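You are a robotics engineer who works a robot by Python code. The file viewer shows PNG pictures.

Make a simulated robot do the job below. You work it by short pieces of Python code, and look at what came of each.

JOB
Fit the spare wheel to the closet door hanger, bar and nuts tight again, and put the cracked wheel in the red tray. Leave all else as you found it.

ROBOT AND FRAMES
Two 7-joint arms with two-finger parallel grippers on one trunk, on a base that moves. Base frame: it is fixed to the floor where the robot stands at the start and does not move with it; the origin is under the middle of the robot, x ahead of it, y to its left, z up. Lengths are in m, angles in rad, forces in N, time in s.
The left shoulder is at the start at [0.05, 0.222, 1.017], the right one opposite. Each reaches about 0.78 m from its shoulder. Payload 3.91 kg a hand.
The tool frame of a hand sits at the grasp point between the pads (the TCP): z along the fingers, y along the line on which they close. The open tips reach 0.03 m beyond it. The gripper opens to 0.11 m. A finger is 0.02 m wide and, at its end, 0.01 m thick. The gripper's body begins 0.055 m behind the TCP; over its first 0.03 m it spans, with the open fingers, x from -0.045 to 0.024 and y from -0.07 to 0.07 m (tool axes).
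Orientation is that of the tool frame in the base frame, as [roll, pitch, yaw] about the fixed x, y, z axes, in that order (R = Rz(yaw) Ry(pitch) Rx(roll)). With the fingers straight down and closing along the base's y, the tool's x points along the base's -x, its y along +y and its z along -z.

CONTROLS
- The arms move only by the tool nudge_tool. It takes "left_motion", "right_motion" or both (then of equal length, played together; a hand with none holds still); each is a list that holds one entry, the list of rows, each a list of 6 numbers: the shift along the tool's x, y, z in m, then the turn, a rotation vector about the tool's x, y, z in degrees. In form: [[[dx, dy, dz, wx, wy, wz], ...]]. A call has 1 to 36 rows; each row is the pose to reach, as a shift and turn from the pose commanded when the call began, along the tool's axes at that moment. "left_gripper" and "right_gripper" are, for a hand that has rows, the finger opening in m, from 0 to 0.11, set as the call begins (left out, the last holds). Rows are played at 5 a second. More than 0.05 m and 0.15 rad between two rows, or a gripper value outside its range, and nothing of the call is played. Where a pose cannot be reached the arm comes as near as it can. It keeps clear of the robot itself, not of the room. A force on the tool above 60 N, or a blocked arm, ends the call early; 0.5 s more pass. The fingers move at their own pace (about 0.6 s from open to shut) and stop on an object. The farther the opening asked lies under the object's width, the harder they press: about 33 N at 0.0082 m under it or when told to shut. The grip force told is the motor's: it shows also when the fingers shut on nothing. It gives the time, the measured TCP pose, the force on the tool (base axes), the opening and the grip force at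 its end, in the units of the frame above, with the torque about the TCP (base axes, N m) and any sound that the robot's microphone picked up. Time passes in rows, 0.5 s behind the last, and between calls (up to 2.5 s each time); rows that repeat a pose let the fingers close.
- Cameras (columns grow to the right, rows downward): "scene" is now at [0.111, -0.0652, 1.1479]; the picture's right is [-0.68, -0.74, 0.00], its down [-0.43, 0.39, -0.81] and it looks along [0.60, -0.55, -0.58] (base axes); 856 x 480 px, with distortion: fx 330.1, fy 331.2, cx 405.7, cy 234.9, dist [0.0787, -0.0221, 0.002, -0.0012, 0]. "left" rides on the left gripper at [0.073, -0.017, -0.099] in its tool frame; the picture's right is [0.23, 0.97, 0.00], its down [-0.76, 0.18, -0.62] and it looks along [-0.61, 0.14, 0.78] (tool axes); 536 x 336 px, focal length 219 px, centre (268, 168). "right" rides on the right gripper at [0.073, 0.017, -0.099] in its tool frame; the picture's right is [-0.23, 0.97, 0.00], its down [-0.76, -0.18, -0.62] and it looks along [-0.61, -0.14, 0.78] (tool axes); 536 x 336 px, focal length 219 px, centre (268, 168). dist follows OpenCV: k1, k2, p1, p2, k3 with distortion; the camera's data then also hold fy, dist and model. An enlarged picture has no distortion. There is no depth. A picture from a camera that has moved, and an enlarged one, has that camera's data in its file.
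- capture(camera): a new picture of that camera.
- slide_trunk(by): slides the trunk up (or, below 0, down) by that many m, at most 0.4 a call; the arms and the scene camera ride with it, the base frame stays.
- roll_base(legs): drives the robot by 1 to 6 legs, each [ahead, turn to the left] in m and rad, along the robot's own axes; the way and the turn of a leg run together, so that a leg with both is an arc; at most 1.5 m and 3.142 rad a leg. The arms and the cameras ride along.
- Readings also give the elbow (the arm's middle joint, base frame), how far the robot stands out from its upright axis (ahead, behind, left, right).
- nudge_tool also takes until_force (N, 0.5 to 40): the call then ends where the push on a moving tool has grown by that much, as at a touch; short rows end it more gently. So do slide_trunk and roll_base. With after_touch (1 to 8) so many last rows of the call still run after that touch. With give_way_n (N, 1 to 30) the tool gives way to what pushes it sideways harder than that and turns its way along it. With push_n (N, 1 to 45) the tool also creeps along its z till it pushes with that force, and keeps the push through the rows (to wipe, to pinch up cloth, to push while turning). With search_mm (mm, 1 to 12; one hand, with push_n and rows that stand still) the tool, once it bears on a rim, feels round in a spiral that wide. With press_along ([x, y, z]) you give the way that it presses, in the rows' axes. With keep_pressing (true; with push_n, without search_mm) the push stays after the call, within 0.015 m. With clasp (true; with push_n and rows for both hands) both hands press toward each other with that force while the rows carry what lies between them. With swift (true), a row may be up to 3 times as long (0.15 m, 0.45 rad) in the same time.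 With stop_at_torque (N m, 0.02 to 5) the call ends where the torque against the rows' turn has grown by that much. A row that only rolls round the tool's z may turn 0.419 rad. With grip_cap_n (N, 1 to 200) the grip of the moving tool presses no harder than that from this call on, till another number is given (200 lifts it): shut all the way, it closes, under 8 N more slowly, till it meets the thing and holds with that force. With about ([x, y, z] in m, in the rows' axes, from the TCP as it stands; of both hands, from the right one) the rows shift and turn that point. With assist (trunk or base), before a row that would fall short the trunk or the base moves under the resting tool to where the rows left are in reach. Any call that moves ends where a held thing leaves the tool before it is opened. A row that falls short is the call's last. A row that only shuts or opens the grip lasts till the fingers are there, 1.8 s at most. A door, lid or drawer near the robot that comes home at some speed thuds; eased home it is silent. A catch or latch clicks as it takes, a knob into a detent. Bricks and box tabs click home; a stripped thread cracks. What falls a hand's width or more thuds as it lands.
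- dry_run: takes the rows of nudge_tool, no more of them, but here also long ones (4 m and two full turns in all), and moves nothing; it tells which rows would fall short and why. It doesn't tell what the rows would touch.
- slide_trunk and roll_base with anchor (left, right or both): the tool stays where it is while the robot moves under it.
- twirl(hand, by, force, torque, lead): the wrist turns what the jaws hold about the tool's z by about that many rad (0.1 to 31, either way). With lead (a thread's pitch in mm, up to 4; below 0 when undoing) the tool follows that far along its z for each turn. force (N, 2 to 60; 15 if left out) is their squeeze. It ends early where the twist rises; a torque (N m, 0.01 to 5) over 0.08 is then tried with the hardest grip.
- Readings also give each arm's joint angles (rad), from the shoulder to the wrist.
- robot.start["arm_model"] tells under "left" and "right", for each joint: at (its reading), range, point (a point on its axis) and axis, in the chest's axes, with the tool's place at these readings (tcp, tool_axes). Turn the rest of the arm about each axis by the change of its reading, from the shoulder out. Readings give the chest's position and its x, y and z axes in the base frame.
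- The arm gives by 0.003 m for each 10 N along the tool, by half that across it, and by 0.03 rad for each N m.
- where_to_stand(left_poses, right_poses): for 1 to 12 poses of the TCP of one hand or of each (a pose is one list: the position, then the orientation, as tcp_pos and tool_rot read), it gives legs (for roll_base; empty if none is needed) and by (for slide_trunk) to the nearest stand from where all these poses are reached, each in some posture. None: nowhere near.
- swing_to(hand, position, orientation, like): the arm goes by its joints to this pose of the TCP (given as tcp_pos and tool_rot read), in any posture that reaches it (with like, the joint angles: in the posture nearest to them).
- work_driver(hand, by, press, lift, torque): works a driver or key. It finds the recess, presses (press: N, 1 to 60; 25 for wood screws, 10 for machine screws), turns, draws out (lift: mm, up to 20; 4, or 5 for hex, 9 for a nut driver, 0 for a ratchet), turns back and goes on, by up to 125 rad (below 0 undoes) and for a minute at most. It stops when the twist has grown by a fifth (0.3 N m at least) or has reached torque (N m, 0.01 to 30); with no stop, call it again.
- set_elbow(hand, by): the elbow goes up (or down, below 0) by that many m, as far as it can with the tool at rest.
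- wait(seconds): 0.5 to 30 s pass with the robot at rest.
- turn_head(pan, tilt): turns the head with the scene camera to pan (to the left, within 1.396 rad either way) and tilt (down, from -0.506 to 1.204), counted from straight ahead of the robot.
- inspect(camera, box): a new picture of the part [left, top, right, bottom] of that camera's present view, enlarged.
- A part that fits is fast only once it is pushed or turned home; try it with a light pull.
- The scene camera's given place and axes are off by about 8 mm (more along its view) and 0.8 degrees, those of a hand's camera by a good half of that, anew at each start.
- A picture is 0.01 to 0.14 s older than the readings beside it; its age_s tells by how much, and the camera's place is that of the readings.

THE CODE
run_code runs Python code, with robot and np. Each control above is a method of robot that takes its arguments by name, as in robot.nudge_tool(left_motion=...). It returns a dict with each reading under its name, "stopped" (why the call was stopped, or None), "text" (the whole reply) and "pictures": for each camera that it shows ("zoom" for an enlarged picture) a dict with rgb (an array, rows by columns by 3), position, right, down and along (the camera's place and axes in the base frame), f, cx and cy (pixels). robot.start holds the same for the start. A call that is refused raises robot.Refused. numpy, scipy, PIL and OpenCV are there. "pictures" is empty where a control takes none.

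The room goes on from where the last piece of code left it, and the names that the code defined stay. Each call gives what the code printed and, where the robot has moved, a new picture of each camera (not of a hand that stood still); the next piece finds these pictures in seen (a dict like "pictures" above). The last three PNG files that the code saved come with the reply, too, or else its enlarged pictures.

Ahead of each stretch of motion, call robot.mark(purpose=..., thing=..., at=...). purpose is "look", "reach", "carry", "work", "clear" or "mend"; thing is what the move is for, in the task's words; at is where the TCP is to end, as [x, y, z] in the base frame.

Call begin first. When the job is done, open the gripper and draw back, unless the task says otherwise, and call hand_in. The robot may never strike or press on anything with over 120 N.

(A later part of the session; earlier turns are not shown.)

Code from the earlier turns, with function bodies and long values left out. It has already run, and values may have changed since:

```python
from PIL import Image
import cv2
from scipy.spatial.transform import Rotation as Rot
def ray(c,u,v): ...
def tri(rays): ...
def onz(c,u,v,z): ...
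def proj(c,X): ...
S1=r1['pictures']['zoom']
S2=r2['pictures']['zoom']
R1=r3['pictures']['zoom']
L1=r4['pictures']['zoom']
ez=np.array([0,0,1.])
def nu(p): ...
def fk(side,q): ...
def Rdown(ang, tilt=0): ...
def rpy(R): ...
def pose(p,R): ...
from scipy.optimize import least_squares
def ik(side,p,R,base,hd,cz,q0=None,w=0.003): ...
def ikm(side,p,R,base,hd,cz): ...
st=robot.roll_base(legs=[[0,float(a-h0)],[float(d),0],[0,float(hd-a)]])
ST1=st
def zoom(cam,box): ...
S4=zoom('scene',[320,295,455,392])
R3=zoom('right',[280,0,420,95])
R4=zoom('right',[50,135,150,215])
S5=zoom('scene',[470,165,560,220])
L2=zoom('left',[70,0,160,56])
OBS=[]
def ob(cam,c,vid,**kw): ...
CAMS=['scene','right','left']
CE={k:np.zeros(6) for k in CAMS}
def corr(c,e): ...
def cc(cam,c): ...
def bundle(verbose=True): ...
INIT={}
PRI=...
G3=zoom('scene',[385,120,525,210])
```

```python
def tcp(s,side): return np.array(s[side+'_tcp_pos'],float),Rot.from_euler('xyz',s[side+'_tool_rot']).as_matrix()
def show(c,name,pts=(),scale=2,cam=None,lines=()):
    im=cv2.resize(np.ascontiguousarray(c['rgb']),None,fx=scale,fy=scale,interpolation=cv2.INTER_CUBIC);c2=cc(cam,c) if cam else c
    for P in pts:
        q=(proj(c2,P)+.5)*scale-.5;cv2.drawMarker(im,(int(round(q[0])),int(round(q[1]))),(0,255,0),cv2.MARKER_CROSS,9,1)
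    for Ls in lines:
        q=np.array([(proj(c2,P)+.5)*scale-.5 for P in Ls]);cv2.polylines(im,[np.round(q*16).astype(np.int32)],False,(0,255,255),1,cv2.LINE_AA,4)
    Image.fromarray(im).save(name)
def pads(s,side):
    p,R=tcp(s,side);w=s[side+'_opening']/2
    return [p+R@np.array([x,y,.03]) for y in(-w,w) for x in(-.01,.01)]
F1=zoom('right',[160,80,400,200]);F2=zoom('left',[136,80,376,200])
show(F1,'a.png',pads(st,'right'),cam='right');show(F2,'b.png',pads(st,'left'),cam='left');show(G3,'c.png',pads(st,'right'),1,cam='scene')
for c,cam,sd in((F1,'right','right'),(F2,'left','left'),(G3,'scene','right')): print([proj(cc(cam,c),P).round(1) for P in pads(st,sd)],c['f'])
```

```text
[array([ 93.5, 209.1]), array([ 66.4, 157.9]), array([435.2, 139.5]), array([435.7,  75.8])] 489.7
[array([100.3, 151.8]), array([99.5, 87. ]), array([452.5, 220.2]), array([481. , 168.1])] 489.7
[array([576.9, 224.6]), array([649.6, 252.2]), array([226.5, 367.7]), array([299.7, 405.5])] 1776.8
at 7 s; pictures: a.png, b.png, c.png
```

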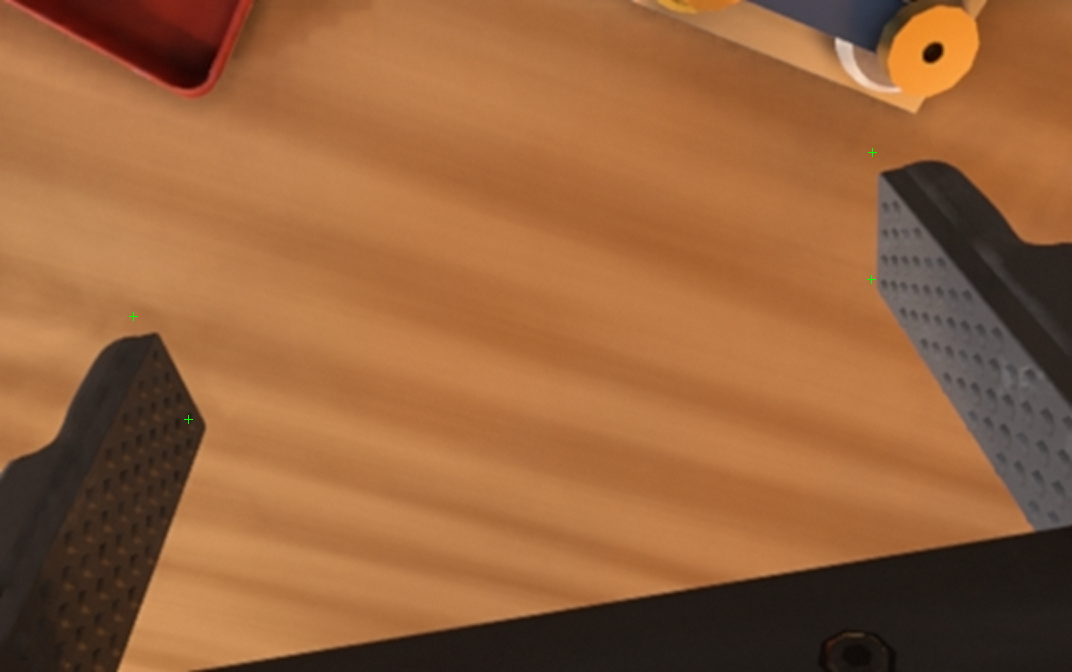

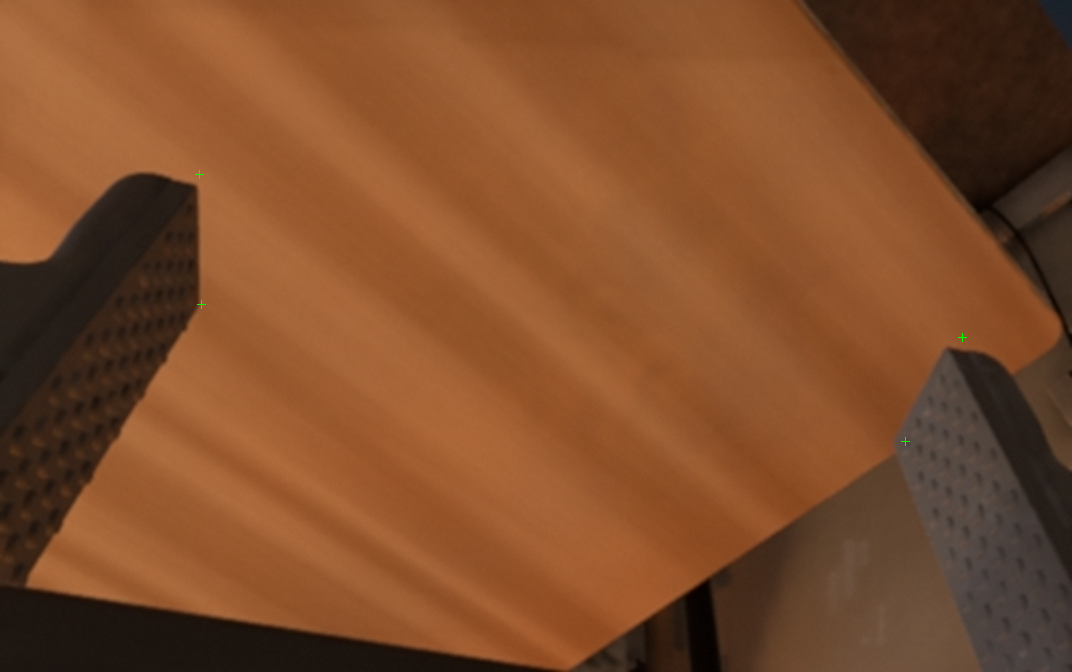

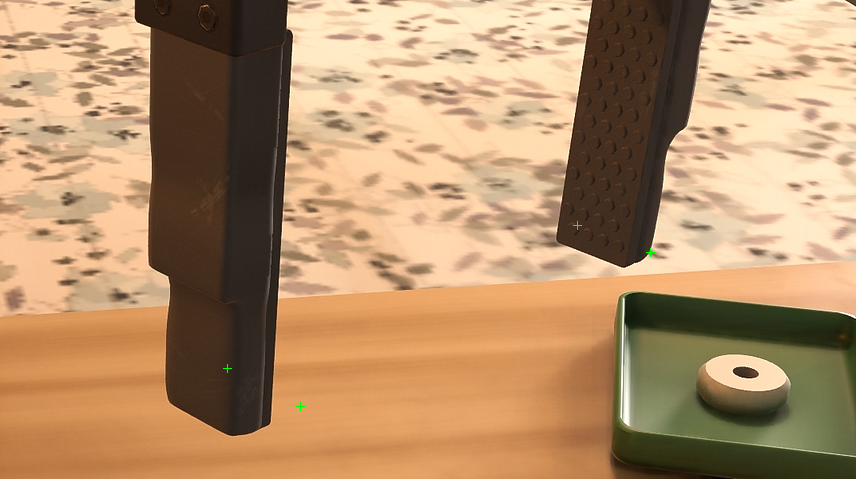

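```python
def addpads(s,side,tag):
    p,R=tcp(s,side);w=s[side+'_opening']/2
    for i,(sy,sx) in enumerate([(-1,-1),(-1,1),(1,-1),(1,1)]):
        n=f'{tag}{i}';INIT[n]=p+R@np.array([sx*.009,sy*w,.03])
        PRI.append(lambda X,n=n,sx=sx,sy=sy:(R.T@(X[n]-p)-np.array([sx*.009,sy*w,.03]))/np.array([.0003,.0003,.0004]) if n in X else [])
h=lambda u,v:((u+.5)/2-.5,(v+.5)/2-.5)
ob('right',F1,'r1',pr0=h(205,428),pr1=h(157,333),pr2=h(878,289),pr3=h(880,173))
ob('left',F2,'l1',pl0=h(200,303),pl1=h(197,185),pl2=h(895,448),pl3=h(947,348))
ob('scene',G3,'s1',pr0=(557,243),pr1=(622,267),pr3=(271,424))
addpads(st,'right','pr');addpads(st,'left','pl')
X=bundle()
```

```text
chi2 80.78234572303279 dof 84 max 2.0516885281643553
scene [ 0.0031 -0.0006 -0.0054  0.0044 -0.0037 -0.0185] [0.0009 0.0011 0.0008 0.0025 0.0021 0.0021]
right [-0.0048  0.0002 -0.006  -0.0058 -0.0031  0.0096] [0.0006 0.0005 0.0006 0.0022 0.0023 0.0021]
left [ 0.004  -0.0005  0.0009  0.0029 -0.0063 -0.0067] [0.0006 0.0006 0.0006 0.0029 0.0023 0.0019]
farL [ 0.551  -0.3135  0.7815] [ 0.6276 -0.0898  0.7815] [0.0006 0.0005 0.0008]
farR [ 0.5048 -0.4289  0.7816] [ 0.6268 -0.2141  0.7816] [0.0006 0.0006 0.0008]
flBL [ 0.4687 -0.2808  0.7794] [ 0.539  -0.0895  0.7794] [0.0006 0.0006 0.0009]
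flBR [ 0.4226 -0.3954  0.779 ] [ 0.5381 -0.213   0.779 ] [0.0007 0.0007 0.0011]
flTL [ 0.4703 -0.2818  0.802 ] [ 0.5409 -0.0899  0.802 ] [0.0005 0.0005 0.0007]
flTR [ 0.4238 -0.3966  0.8021] [ 0.5397 -0.2137  0.8021] [0.0005 0.0006 0.0008]
h1 [ 0.4838 -0.3105  0.7816] [ 0.5639 -0.1116  0.7816] [0.0005 0.0005 0.0008]
h2 [ 0.4688 -0.3477  0.7816] [ 0.5636 -0.1517  0.7816] [0.0005 0.0006 0.0008]
h3 [ 0.4539 -0.3849  0.7816] [ 0.5634 -0.1918  0.7816] [0.0005 0.0006 0.0008]
nutL [ 0.5195 -0.3291  0.8194] [ 0.604  -0.1158  0.8194] [0.0005 0.0005 0.0007]
nutR [ 0.4924 -0.3961  0.8194] [ 0.6033 -0.188   0.8194] [0.0005 0.0005 0.0007]
pl0 [ 0.5425 -0.1987  0.9599] [0.5776 0.014  0.9599] [0.0003 0.0002 0.0004]
pl1 [ 0.5246 -0.2025  0.9597] [0.5623 0.0039 0.9597] [0.0003 0.0003 0.0004]
pl2 [ 0.5208 -0.0908  0.9601] [0.5178 0.1064 0.9601] [0.0003 0.0003 0.0004]
pl3 [ 0.5026 -0.0944  0.9596] [0.5023 0.0964 0.9596] [0.0003 0.0003 0.0004]
pr0 [ 0.5246 -0.5099  0.9866] [ 0.675  -0.2822  0.9866] [0.0003 0.0002 0.0003]
pr1 [ 0.5066 -0.5136  0.9867] [ 0.6596 -0.2922  0.9867] [0.0002 0.0002 0.0003]
pr2 [ 0.5024 -0.402   0.9869] [ 0.6148 -0.1899  0.9869] [0.0003 0.0003 0.0004]
pr3 [ 0.4844 -0.4055  0.9865] [ 0.5993 -0.1997  0.9865] [0.0002 0.0002 0.0003]
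spare [ 0.7102 -0.8093  0.7934] [ 0.9574 -0.4927  0.7934] [0.0033 0.0043 0.0032]
at 7 s; pictures: none, as the robot has not moved
```

```python
from scipy.interpolate import PchipInterpolator
th=np.radians(-22.0);nv=np.array([np.cos(th),np.sin(th),0]);uv_=np.array([-np.sin(th),np.cos(th),0])
def W(n,u,z): return n*nv+u*uv_+z*ez
NL=X['nutL'].copy();NR=X['nutR'].copy();zt=0.779
print({k:nu(X[k]) for k in('nutL','nutR','flTL','flTR','flBL','flBR','spare')})
def angtilt(R):
    y=R[:,1];a=np.degrees(np.arctan2(y@uv_,y@nv))+90;x=np.cos(np.radians(a))*nv+np.sin(np.radians(a))*uv_
    return a,np.degrees(np.arctan2(R[:,2]@x,-R[2,2]))
def plan(side,wps,n=None,a0=None,v=0.03,w=0.13,ramp=0.25,s=None):
    # wps: (pos, angle, tilt); smooth path through them, rows relative to the present pose
    p0,R0=tcp(s or st,side);a,t=angtilt(R0);ref=wps[0][1] if a0 is None else a0;a+=360*np.round((ref-a)/360)
    dR=Rot.from_matrix(Rdown(a,t).T@R0).as_rotvec()
    Q=np.array([np.r_[p0,a,t]]+[np.r_[q[0],q[1],q[2]] for q in wps])
    seg=np.maximum(np.linalg.norm(np.diff(Q[:,:3],axis=0),axis=1)/v,np.radians(np.linalg.norm(np.diff(Q[:,3:],axis=0),axis=1))/w)+0.3
    T=np.r_[0,np.cumsum(seg)];sp=PchipInterpolator(T,Q)
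    if n is None: n=int(min(36,max(3,np.ceil(T[-1]/(1-ramp)))))
    tt=np.linspace(0,1,2001);vel=np.minimum(1,np.minimum(tt,1-tt)/ramp);ss=np.cumsum(vel);ss/=ss[-1]
    rows=[]
    for k in range(1,n+1):
        f=np.interp(k/n,tt,ss);q=sp(f*T[-1]);R=Rdown(q[3],q[4])@Rot.from_rotvec(dR*(1-f)).as_matrix()
        rows.append([float(x) for x in np.r_[R0.T@(q[:3]-p0),np.degrees(Rot.from_matrix(R0.T@R).as_rotvec())]])
    return [rows]
def steps(m):
    r=np.array([[0]*6]+m[0]);Rs=Rot.from_rotvec(np.radians(r[:,3:]))
    return len(m[0]),np.linalg.norm(np.diff(r[:,:3],axis=0),axis=1).max(),(Rs[:-1].inv()*Rs[1:]).magnitude().max()
def rep(s=None):
    s=s or st
    if s.get('stopped'): print('STOPPED:',s['stopped'])
    for sd in('right','left'):
        p,R=tcp(s,sd);print(sd,'nuz',nu(p),'ang/tilt',np.round(angtilt(R),1),'F',nu(np.array(s[sd+'_ft_force'])).round(1),'T',nu(np.array(s[sd+'_wrist_torque'])).round(2),'open',s[sd+'_opening'],'grip',s[sd+'_finger_force'],'q',s[sd+'_joint angles'])
    keys=set(ST1.keys())
    print([l for l in s['text'].split('\n') if l.split(':')[0] not in keys])
def mark(pu,thing,at): robot.mark(purpose=pu,thing=thing,at=[float(v) for v in at])
fl=nu(X['flTL']);nF=fl[0]-0.0003
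tipL=W(nF,fl[1]-0.021,0.7955);PLG=tipL-0.03*Rdown(270,63)[:,2]
mL=plan('left',[(PLG+0.05*ez+0.02*uv_,270,63),(PLG,270,63)],n=36,a0=213,v=0.012)
mR=plan('right',[(NR+0.055*ez,-45,0)],n=36,a0=213,ramp=0.14)
print(steps(mL),steps(mR))
print(robot.dry_run(left_motion=mL,right_motion=mR)['text'])
# whole-job reach test (no motion)
mL2=plan('left',[(PLG+0.05*ez+0.02*uv_,270,63),(PLG,270,63)],n=6,a0=213);mL2=[mL2[0]+[mL2[0][-1]]*14]
def rowsto(side,poses):
    p0,R0=tcp(st,side);return [[[float(x) for x in np.r_[R0.T@(p-p0),np.degrees(Rot.from_matrix(R0.T@Rdown(a,t)).as_rotvec())]] for p,a,t in poses]]
SP=X['spare'].copy();RED=W(0.625,-0.375,0.785);BARC=(NL+NR)/2
ps=[(NR+.15*ez,130,0),(NR+.1*ez,45,0),(NR+.05*ez,-45,0),(NR+.02*ez,-45,0),(NR+.02*ez,45,0),(NR+.06*ez,0,0),(NL+.06*ez,-45,0),(NL+.02*ez,-45,0),(NL+.02*ez,-10,0),(NL+.02*ez,20,0),(NL+.02*ez,45,0),(BARC+.05*ez,90,0),(BARC+.01*ez,90,0),(NR+.05*ez,0,0),(NR,0,0),(RED+.03*ez,0,0),(SP+.08*ez-.03*Rdown(-17,22)[:,2],-17,22),(SP-.008*ez-.03*Rdown(-17,22)[:,2],-17,22),(SP-.008*ez-.03*Rdown(-17,18)[:,2],-17,18),(SP-.008*ez-.03*Rdown(-17,15)[:,2],-17,15)]
try: print(robot.dry_run(left_motion=mL2,right_motion=rowsto('right',ps))['text'])
except robot.Refused as e: print('ref',e)
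```

```text
{'nutL': array([ 0.605 , -0.1105,  0.8194]), 'nutR': array([ 0.605 , -0.1828,  0.8194]), 'flTL': array([ 0.5416, -0.0851,  0.802 ]), 'flTR': array([ 0.5415, -0.2089,  0.8021]), 'flBL': array([ 0.5397, -0.0848,  0.7794]), 'flBR': array([ 0.5399, -0.2083,  0.779 ]), 'spare': array([ 0.9616, -0.4844,  0.7934])}
(36, np.float64(0.009099430002807956), np.float64(0.10542868557737799)) (36, np.float64(0.00502403360724202), np.float64(0.14575439098400467))
right hand would fall short: row 25, 26, 27, 28, 29, 30, 31, 32, 33, 34, 35, 36 (row 25: joint 1, 7 at its end (1 is at the shoulder); short by 0.002 m and 2.199 rad; another posture of the arm reaches the last pose; with assist the robot looks for a place from which the rows are in reach)
right hand would fall short: row 3, 4, 5, 6, 7, 8, 9, 10, 11, 14, 15, 16, 17, 18, 19, 20 (row 3: joint 1, 7 at its end (1 is at the shoulder); short by 0.01 m and 0.908 rad; another posture of the arm reaches the last pose; with assist the robot looks for a place from which the rows are in reach)
at 7 s; pictures: scene
```

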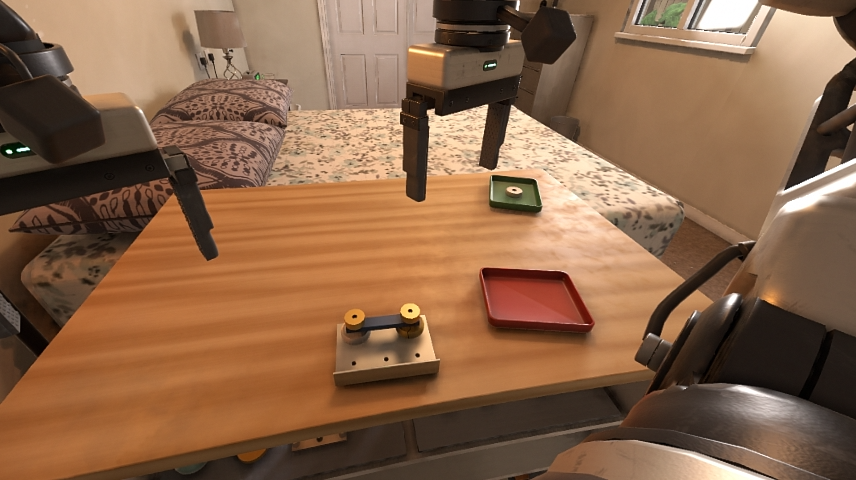

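```python
def unwrap(m):
    prev=np.zeros(3);out=[]
    for r in m[0]:
        w=np.array(r[3:]);a=np.linalg.norm(w)
        if a>1e-6: w=min([w,w*(a-360)/a],key=lambda c:np.linalg.norm(c-prev))
        prev=w;out.append(list(r[:3])+[float(x) for x in w])
    return [out]
mR=unwrap(mR)
print(robot.dry_run(left_motion=mL,right_motion=mR)['text'])
try: print(robot.dry_run(left_motion=mL2,right_motion=unwrap(rowsto('right',ps)))['text'])
except robot.Refused as e: print('ref',e)
```

```text
every row is in reach
right hand would fall short: row 20 (row 20: joint 1 at its end (1 is at the shoulder); short by 0.003 m and 0.052 rad; another posture of the arm reaches the last pose; with assist the robot looks for a place from which the rows are in reach)
at 7 s; pictures: scene
```

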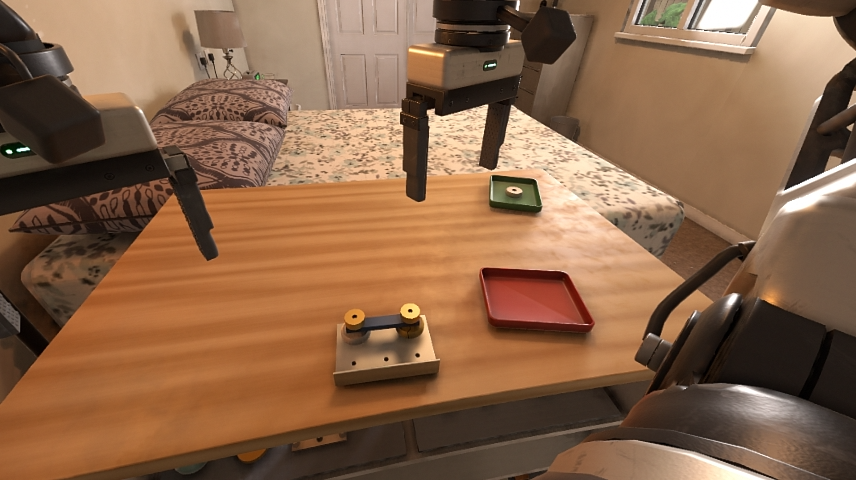

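```python
mL=plan('left',[(PLG+0.06*ez+0.025*uv_,268,58),(PLG+0.018*ez,270,63)],n=36,a0=213,v=0.012)
mark('reach','hanger and its right nut',NR+0.055*ez)
st=robot.nudge_tool(left_motion=mL,right_motion=mR,left_gripper=0.026,right_gripper=0.04);rep()
def zoomat(cam,P,half,asp=None):
    c=robot.capture(camera=cam)['pictures'][cam];c2=cc(cam,c);H,Wd=c['rgb'].shape[:2]
    d=np.array(P)-c2['position'];x,y=d@c2['right']/(d@c2['along']),d@c2['down']/(d@c2['along'])
    if 'dist' in c: r2=x*x+y*y;k=1+c['dist'][0]*r2+c['dist'][1]*r2*r2;x*=k;y*=k
    u,v=c['cx']+c['f']*x,c['cy']+c['f']*y;hw=min(Wd/2-1,max(Wd/12.5,half*c['f']/(d@c2['along'])));hh=hw*H/Wd
    u=np.clip(u,hw,Wd-hw);v=np.clip(v,hh,H-hh)
    return zoom(cam,[u-hw,v-hh,u+hw,v+hh])
Z1=zoomat('right',BARC-0.02*nv-0.015*ez,0.12);Z2=zoomat('left',BARC-0.025*nv-0.015*ez,0.12);Z3=zoomat('scene',BARC,0.1);ST2=st
HP=[X[k] for k in('nutL','nutR','h1','h2','h3','flTL','flTR','farL','farR')]
show(Z1,'a.png',HP,cam='right');show(Z2,'b.png',HP,cam='left');show(Z3,'c.png',HP,1,cam='scene')
```

```text
right nuz [ 0.6057 -0.1812  0.8748] ang/tilt [-45.1   0. ] F [-0.9  0.1 -0.4] T [0.02 0.02 0.04] open 0.0402 grip 0.1 q [-0.34, 2.297, 0.278, 2.272, -1.096, 1.045, 2.175]
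left nuz [ 0.5407 -0.0792  0.8258] ang/tilt [-89.8  62.7] F [ 0.3 -0.2  0.6] T [-0.   -0.04  0.01] open 0.0256 grip 0.1 q [1.154, 0.199, -1.393, 1.539, 2.096, -0.998, 2.016]
["left joints allow a turn about the tool's z of: [5.061, -1.396]", "right joints allow a turn about the tool's z of: [1.047, -5.236]"]
at 15 s; pictures: scene, right, left, a.png, b.png, c.png
```

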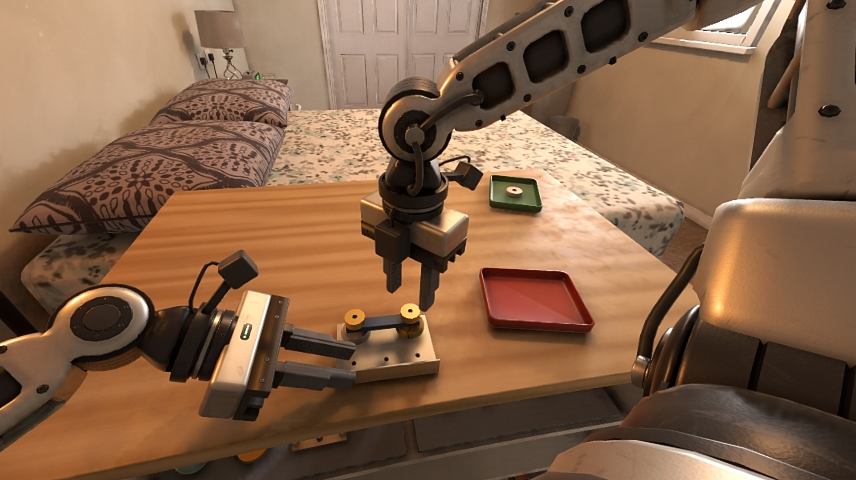

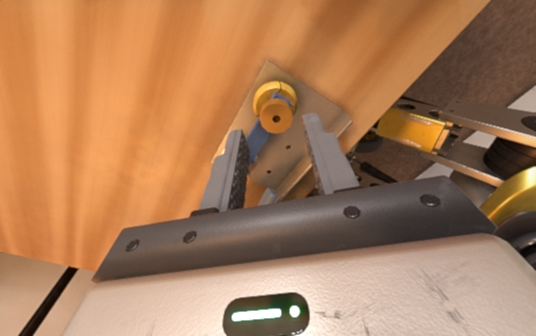

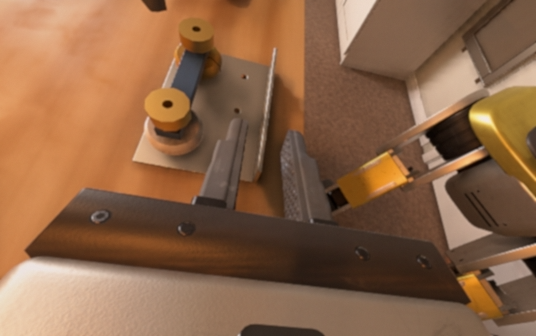

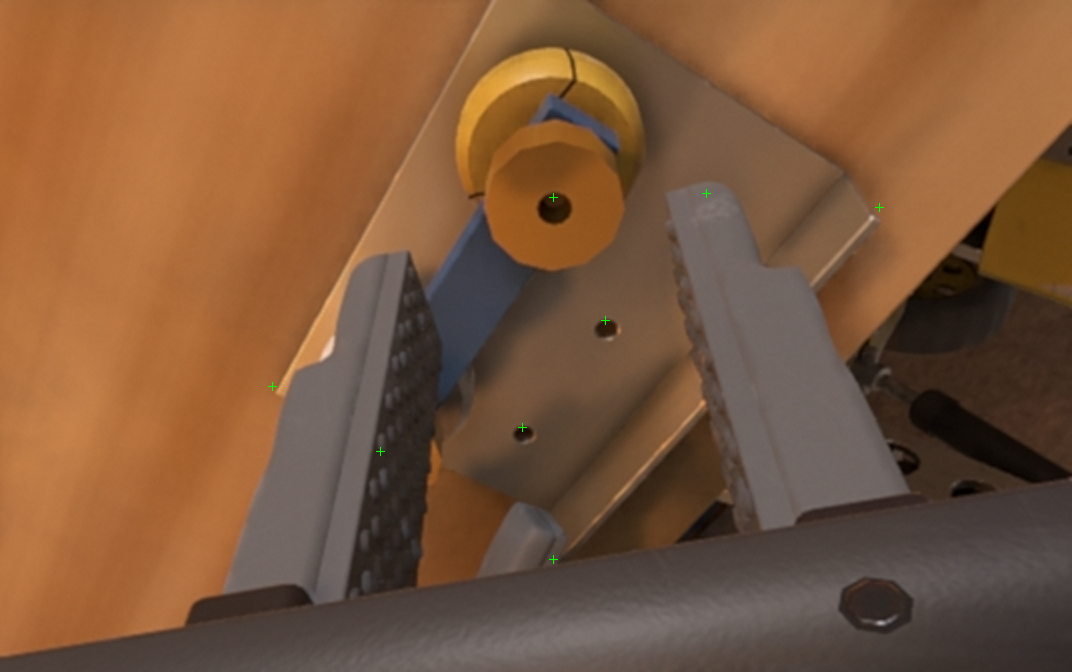

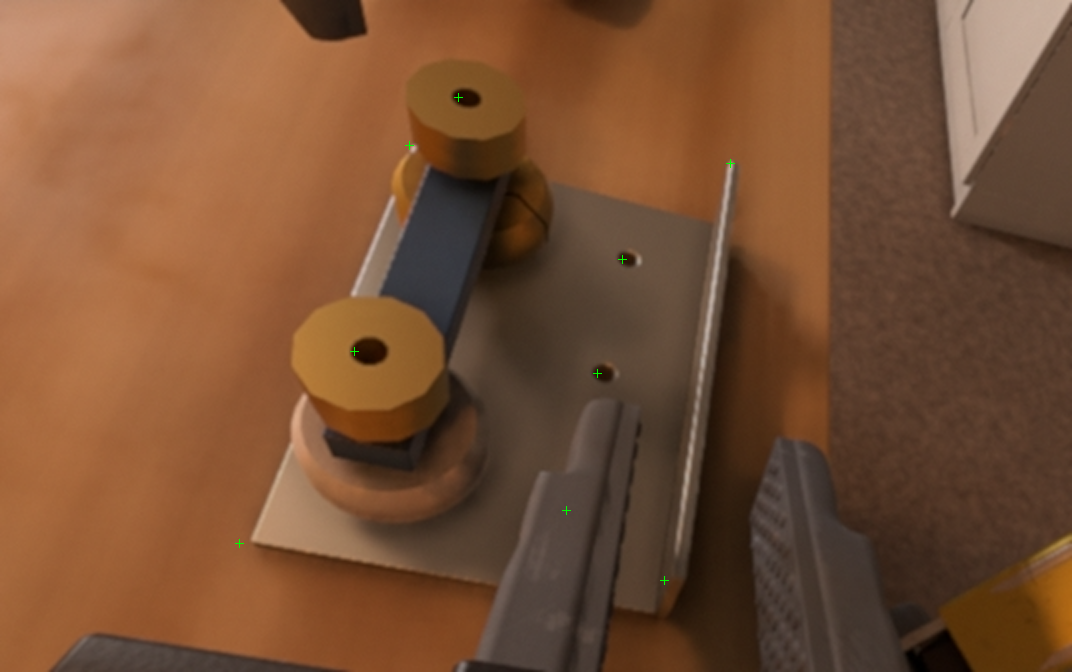

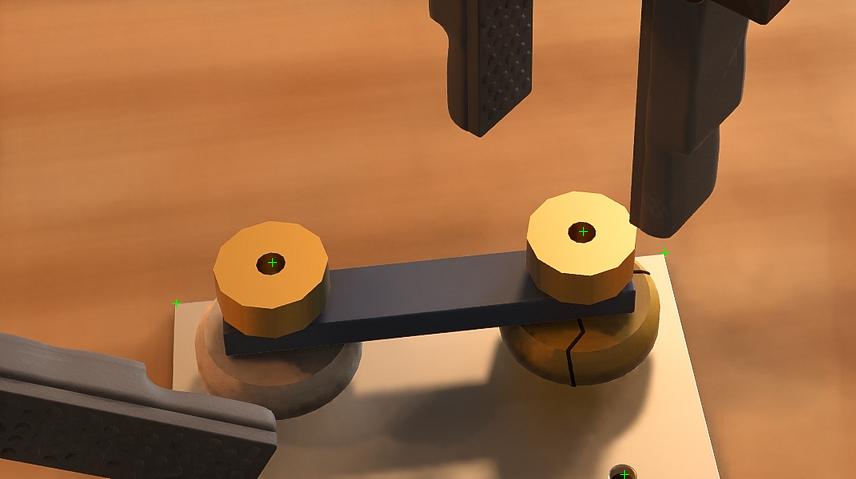

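```python
ob('right',Z1,'r2',nutR=h(554.5,207.5),h2=h(607.5,329),h1=h(525,434),flTR=h(877,219),farL=h(276,393))
ob('left',Z2,'l2',nutR=h(466,97.5),nutL=h(369,351),h3=h(629,259),h2=h(606,372.5),farL=h(252,541),flTR=h(735,163),flTL=h(682,579))
ob('scene',Z3,'s2',nutL=(271,264),nutR=(582,232.5),farL=(175,304),farR=(664,254))
X=bundle()
Zn=zoomat('scene',X['nutR']-0.015*ez,0.04);Zl=zoomat('left',X['nutL']-0.015*ez,0.05)
def circ(C,r,n=48): return [np.array(C)+r*np.array([np.cos(t),np.sin(t),0]) for t in np.linspace(0,2*np.pi,n+1)]
def model(C): return [circ(C,.013),circ(C-.012*ez,.013),circ(C-.020*ez,.017),circ(C-.026*ez,.020),circ(C-.032*ez,.017)]
def barm(A,B,w,e,z0,z1):
    d=(A-B)/np.linalg.norm(A-B);s=np.cross(d,ez);return [[A+e*d+w*s+z*ez,A+e*d-w*s+z*ez,B-e*d-w*s+z*ez,B-e*d+w*s+z*ez,A+e*d+w*s+z*ez] for z in(z0,z1)]
bm=barm(X['nutL'],X['nutR'],.008,.011,-.012,-.019)
show(Zn,'a.png',[],1.5,cam='scene',lines=model(X['nutR'])+bm);show(Zl,'b.png',[],cam='left',lines=model(X['nutL'])+bm);show(S1,'c.png',[],1.5,cam='scene',lines=model(X['nutR'])+model(X['nutL'])+bm)
```

```text
chi2 109.48650808660834 dof 116 max 2.141187226268782
scene [ 0.003  -0.0009 -0.0063  0.0036 -0.0035 -0.0193] [0.0008 0.001  0.0006 0.0022 0.0018 0.0014]
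right [-0.005   0.0006 -0.007  -0.0026 -0.0006  0.0102] [0.0005 0.0005 0.0005 0.0017 0.0017 0.0015]
left [ 0.0031  0.0001  0.0003  0.005  -0.0042 -0.0036] [0.0005 0.0004 0.0005 0.0022 0.0019 0.0015]
farL [ 0.5496 -0.3129  0.7824] [ 0.6268 -0.0842  0.7824] [0.0003 0.0003 0.0005]
farR [ 0.5034 -0.428   0.7825] [ 0.6271 -0.2083  0.7825] [0.0004 0.0004 0.0005]
flBL [ 0.4673 -0.2801  0.7805] [ 0.5382 -0.0847  0.7805] [0.0004 0.0004 0.0006]
flBR [ 0.4214 -0.3946  0.78  ] [ 0.5385 -0.208   0.78  ] [0.0006 0.0005 0.0009]
flTL [ 0.4688 -0.2811  0.8031] [ 0.54   -0.085   0.8031] [0.0003 0.0003 0.0005]
flTR [ 0.4227 -0.3957  0.803 ] [ 0.5402 -0.2085  0.803 ] [0.0003 0.0004 0.0005]
h1 [ 0.4824 -0.3097  0.7825] [ 0.5633 -0.1065  0.7825] [0.0003 0.0003 0.0005]
h2 [ 0.4675 -0.3469  0.7825] [ 0.5634 -0.1465  0.7825] [0.0003 0.0003 0.0005]
h3 [ 0.4527 -0.3842  0.7824] [ 0.5637 -0.1866  0.7824] [0.0003 0.0003 0.0005]
nutL [ 0.5182 -0.3283  0.8202] [ 0.6035 -0.1103  0.8202] [0.0003 0.0003 0.0004]
nutR [ 0.4914 -0.3953  0.8201] [ 0.6037 -0.1825  0.8201] [0.0003 0.0003 0.0004]
pl0 [ 0.5425 -0.1988  0.9599] [0.5774 0.0189 0.9599] [0.0003 0.0002 0.0004]
pl1 [ 0.5246 -0.2027  0.9597] [0.5623 0.0086 0.9597] [0.0003 0.0002 0.0004]
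pl2 [ 0.5208 -0.0907  0.9602] [0.5169 0.111  0.9602] [0.0003 0.0003 0.0004]
pl3 [ 0.5027 -0.0943  0.9597] [0.5014 0.1008 0.9597] [0.0003 0.0003 0.0004]
pr0 [ 0.5246 -0.51    0.9865] [ 0.6774 -0.2763  0.9865] [0.0002 0.0002 0.0003]
pr1 [ 0.5066 -0.5137  0.9866] [ 0.6621 -0.2865  0.9866] [0.0002 0.0002 0.0003]
pr2 [ 0.5023 -0.4017  0.987 ] [ 0.6162 -0.1843  0.987 ] [0.0003 0.0002 0.0004]
pr3 [ 0.4843 -0.4052  0.9865] [ 0.6008 -0.1943  0.9865] [0.0002 0.0002 0.0003]
spare [ 0.7071 -0.8057  0.7953] [ 0.9574 -0.4822  0.7953] [0.0026 0.0033 0.0026]
at 15 s; pictures: a.png, b.png, c.png
```

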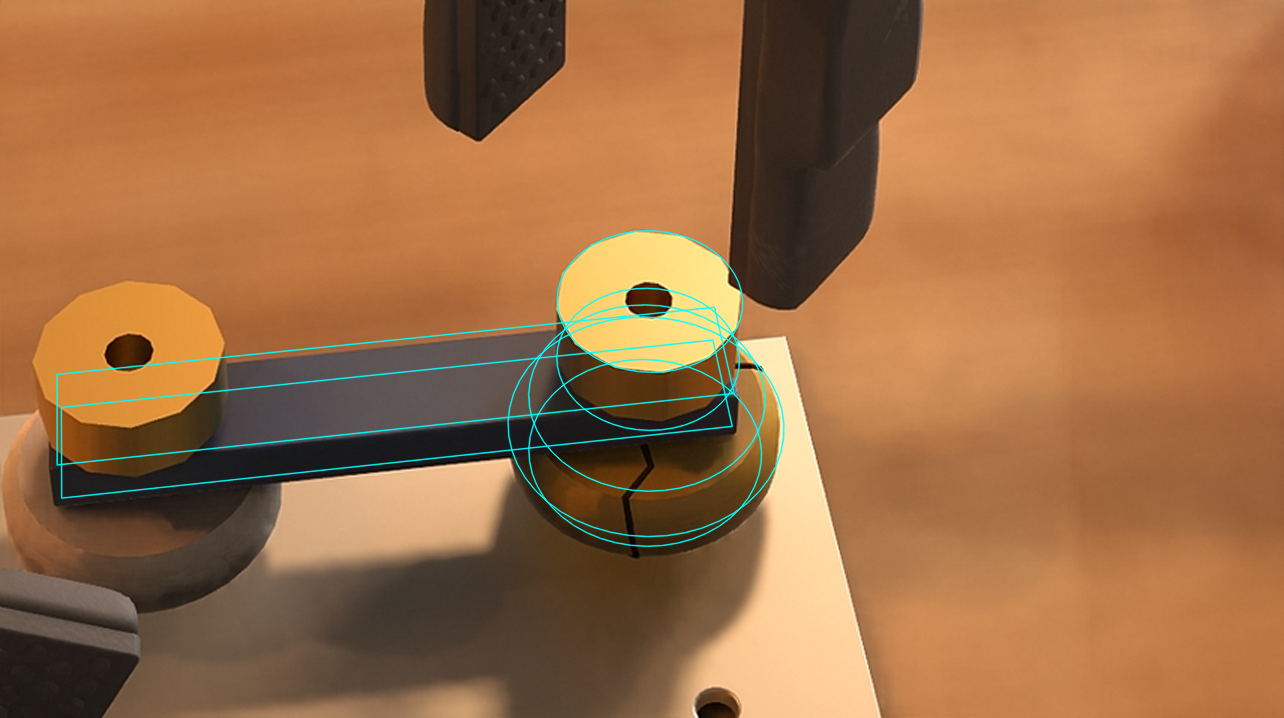

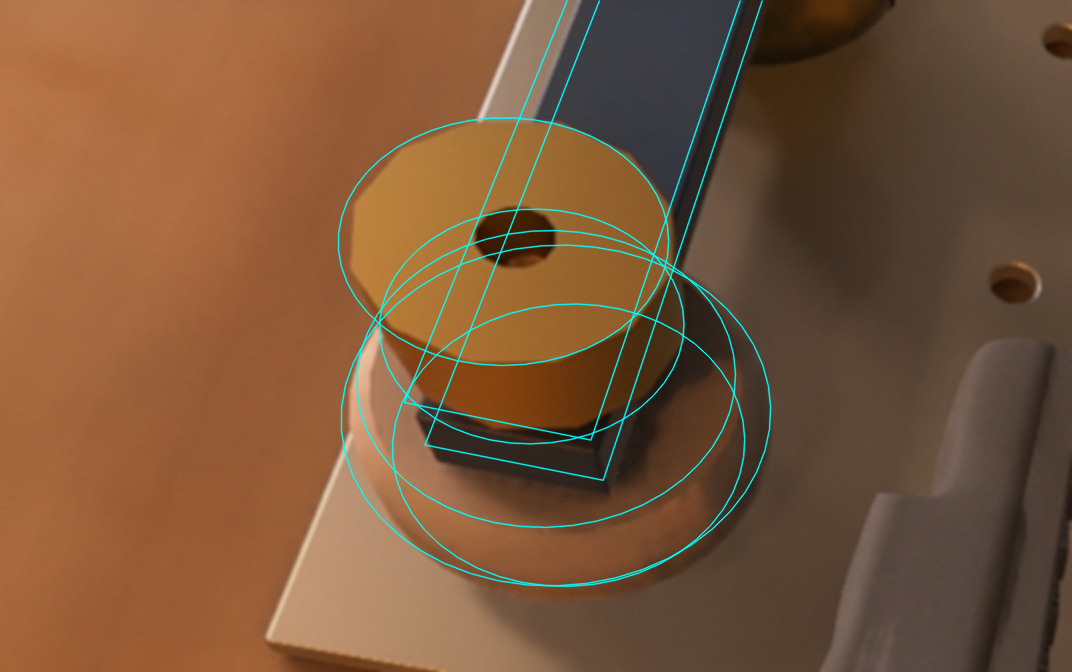

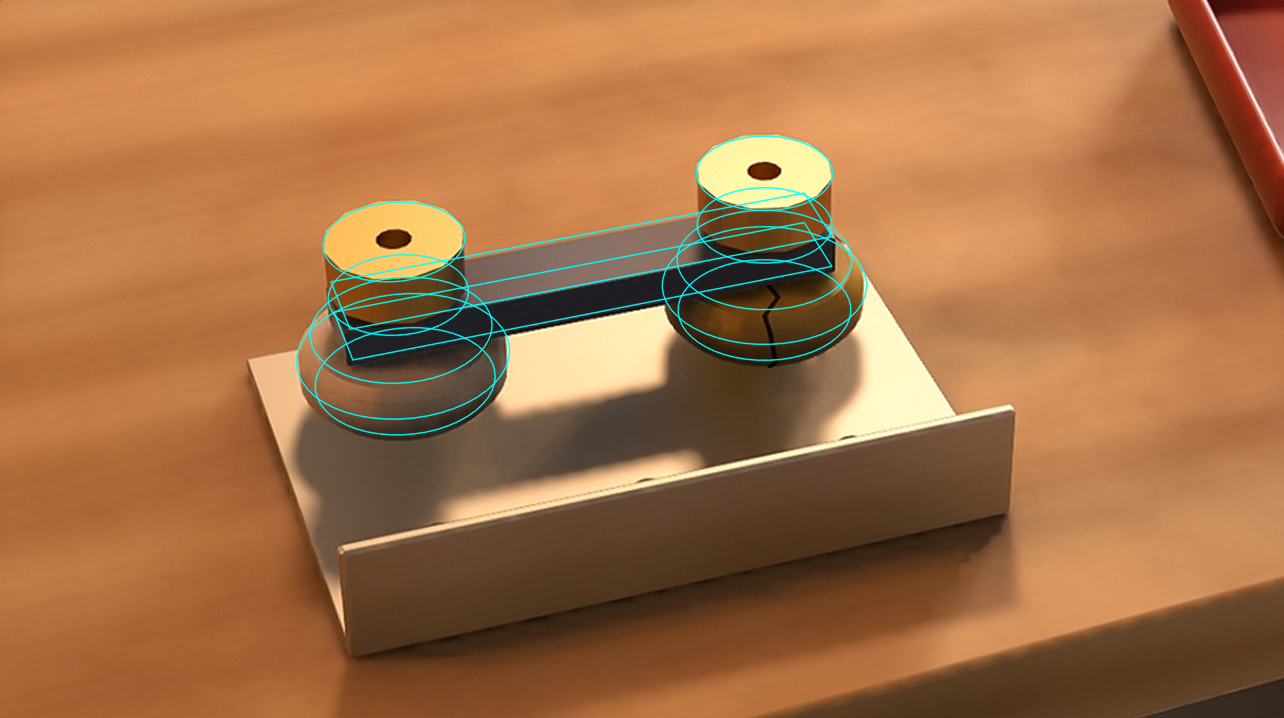

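```python
NL=X['nutL'].copy();NR=X['nutR'].copy();zt=0.780;X0=dict(X)
tipL=W(0.5395,-0.085-0.022,0.7958);PLG=tipL-0.03*Rdown(270,63)[:,2]
GZ=0.0215
mL=plan('left',[(PLG,270.1,63)],n=6);mR=plan('right',[(NR+GZ*ez,-45,0)],n=6)
mark('reach','hanger and its right nut',NR+GZ*ez)
st=robot.nudge_tool(left_motion=mL,right_motion=mR);rep()
if not st['stopped']:
    mark('reach','hanger, to hold it by its flange',PLG)
    st=robot.nudge_tool(left_motion=[[[0]*6]],left_gripper=0.0);rep()
Z1=zoomat('right',NR,0.06);Z2=zoomat('left',BARC-0.025*nv-0.015*ez,0.12);Z3=zoomat('scene',BARC-.02*ez-.01*nv,0.1)
HP=[X[k] for k in('nutL','nutR','h1','h2','h3','flTL','flTR','farL','farR')]
show(Z1,'a.png',HP,cam='right');show(Z2,'b.png',HP,cam='left');show(Z3,'c.png',HP,1,cam='scene')
```

```text
right nuz [ 0.6039 -0.1819  0.841 ] ang/tilt [-45.   -0.1] F [0.3 0.1 0.5] T [-0.01 -0.01  0.  ] open 0.0402 grip 0.0 q [-0.431, 2.314, 0.244, 2.295, -1.192, 0.939, 2.229]
left nuz [ 0.5389 -0.0789  0.8098] ang/tilt [-89.9  63.3] F [-0.6 -0.4  0.1] T [-0.03 -0.    0.02] open 0.0256 grip 0.0 q [1.115, 0.197, -1.398, 1.52, 2.087, -0.991, 1.972]
["left joints allow a turn about the tool's z of: [5.061, -1.396]", "right joints allow a turn about the tool's z of: [0.873, -5.236]"]
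right nuz [ 0.6037 -0.1819  0.8411] ang/tilt [-45.  -0.] F [-1.   0.1  0. ] T [-0.01 -0.02  0.  ] open 0.0402 grip 0.0 q [-0.431, 2.314, 0.244, 2.295, -1.19, 0.939, 2.229]
left nuz [ 0.5392 -0.0788  0.8098] ang/tilt [269.9  63.4] F [0.8 1.2 0.3] T [-0.01 -0.01  0.03] open 0.0027 grip 32.9 q [1.115, 0.194, -1.396, 1.515, 2.089, -0.998, 1.967]
['left_mean force: [0.44, 0.24, 0.33]', 'right_mean force: [-0.12, -0.59, 0.1]', "left joints allow a turn about the tool's z of: [5.061, -1.396]"]
at 17 s; pictures: scene, right, left, a.png, b.png, c.png
```

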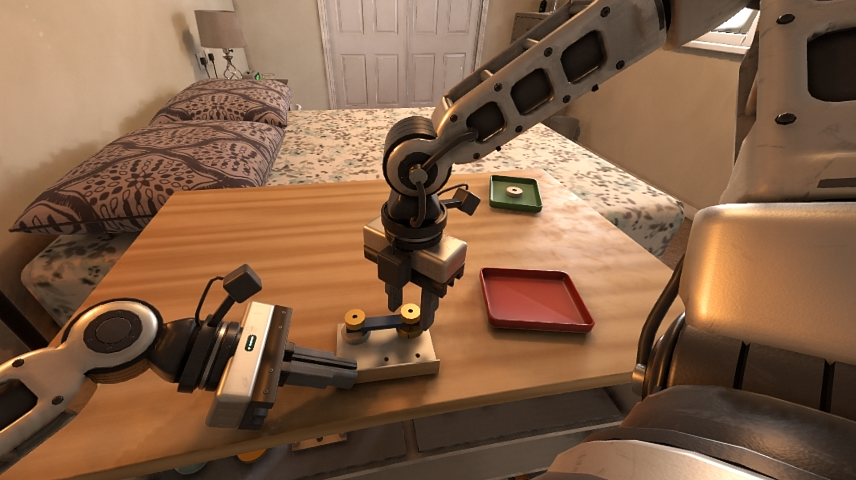

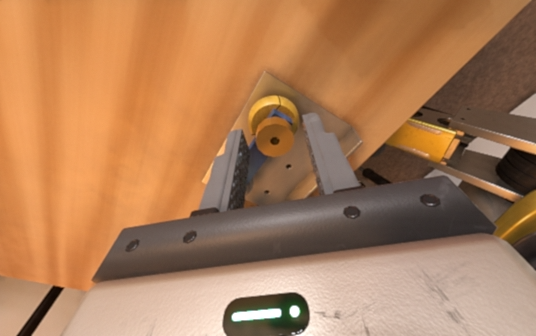

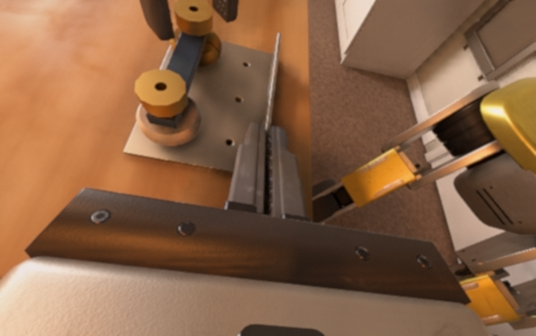

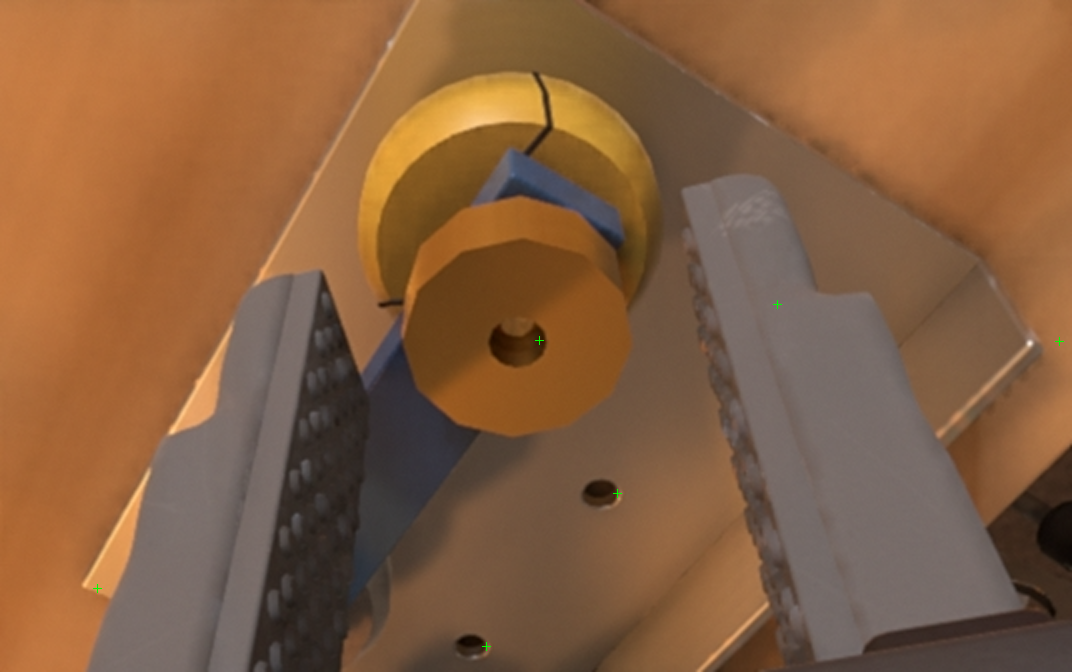

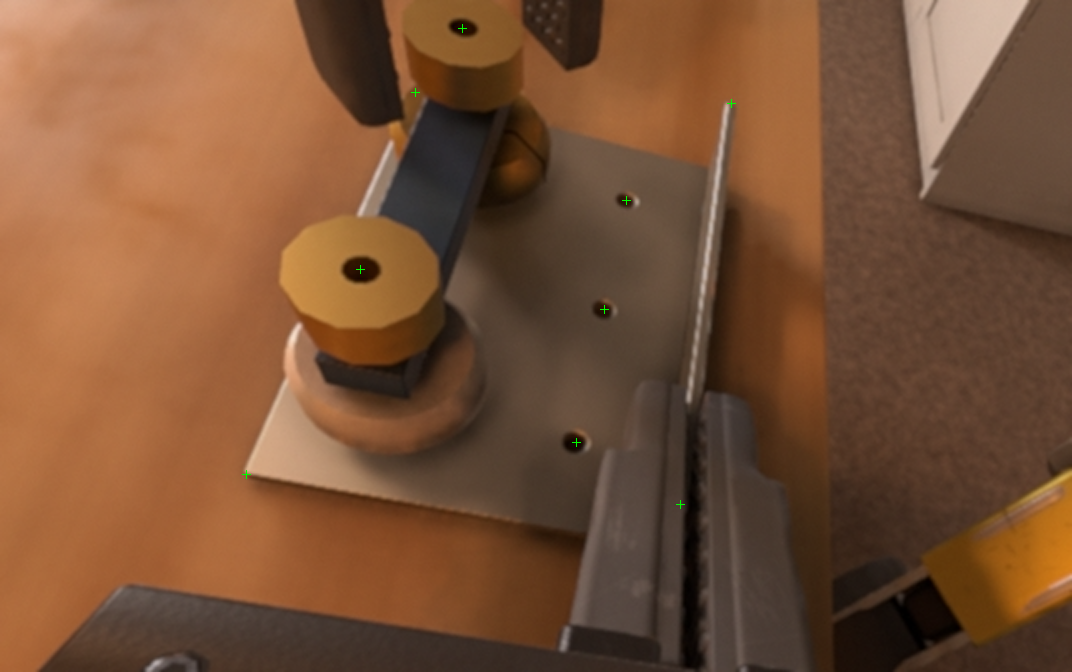

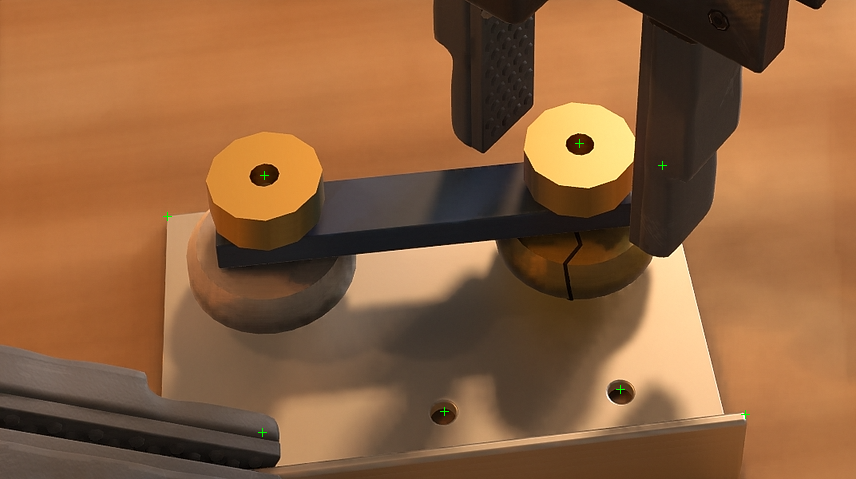

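```python
def camtool(c,s,side):
    p,R=tcp(s,side);return R.T@(c['position']-p),R.T@c['right'],R.T@c['along']
print(camtool(Z1,st,'right'),camtool(F1,ST1,'right'),camtool(seen['right'],st,'right'),sep='\n')
print(Z1['f'],Z1['cx'],Z1['cy'])
p,R=tcp(st,'right')
print('nut in tool',R.T@(onz(cc('right',Z1),*h(517,343),.8201)-p), 'by full pic',R.T@(onz(cc('right',seen['right']),275,141,.8201)-p),'by world',R.T@(NR-p))
def pads(s,side):
    p,R=tcp(s,side);w=s[side+'_opening']/2
    return [p+R@np.array([x,y,.03]) for y in(-w,w) for x in(-.009,.009)]
show(Z1,'a.png',pads(st,'right'),cam='right');show(Z2,'b.png',pads(st,'right'),cam='left');show(Z3,'c.png',pads(st,'right')+pads(st,'left'),1.5,cam='scene')
```

```text
(array([ 0.0729,  0.0152, -0.099 ]), array([-0.2264,  0.9741,  0.0003]), array([-0.6086, -0.1416,  0.7807]))
(array([ 0.0716,  0.0169, -0.0985]), array([-0.2264,  0.9741,  0.0009]), array([-0.607 , -0.1419,  0.782 ]))
(array([ 0.0729,  0.0152, -0.099 ]), array([-0.2264,  0.9741,  0.0003]), array([-0.6086, -0.1416,  0.7807]))
652.9 238.2 251.4
nut in tool [ 0.0007 -0.0021  0.021 ] by full pic [ 0.0007 -0.0019  0.021 ] by world [0.0004 0.0004 0.021 ]
at 17 s; pictures: a.png, b.png, c.png
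```

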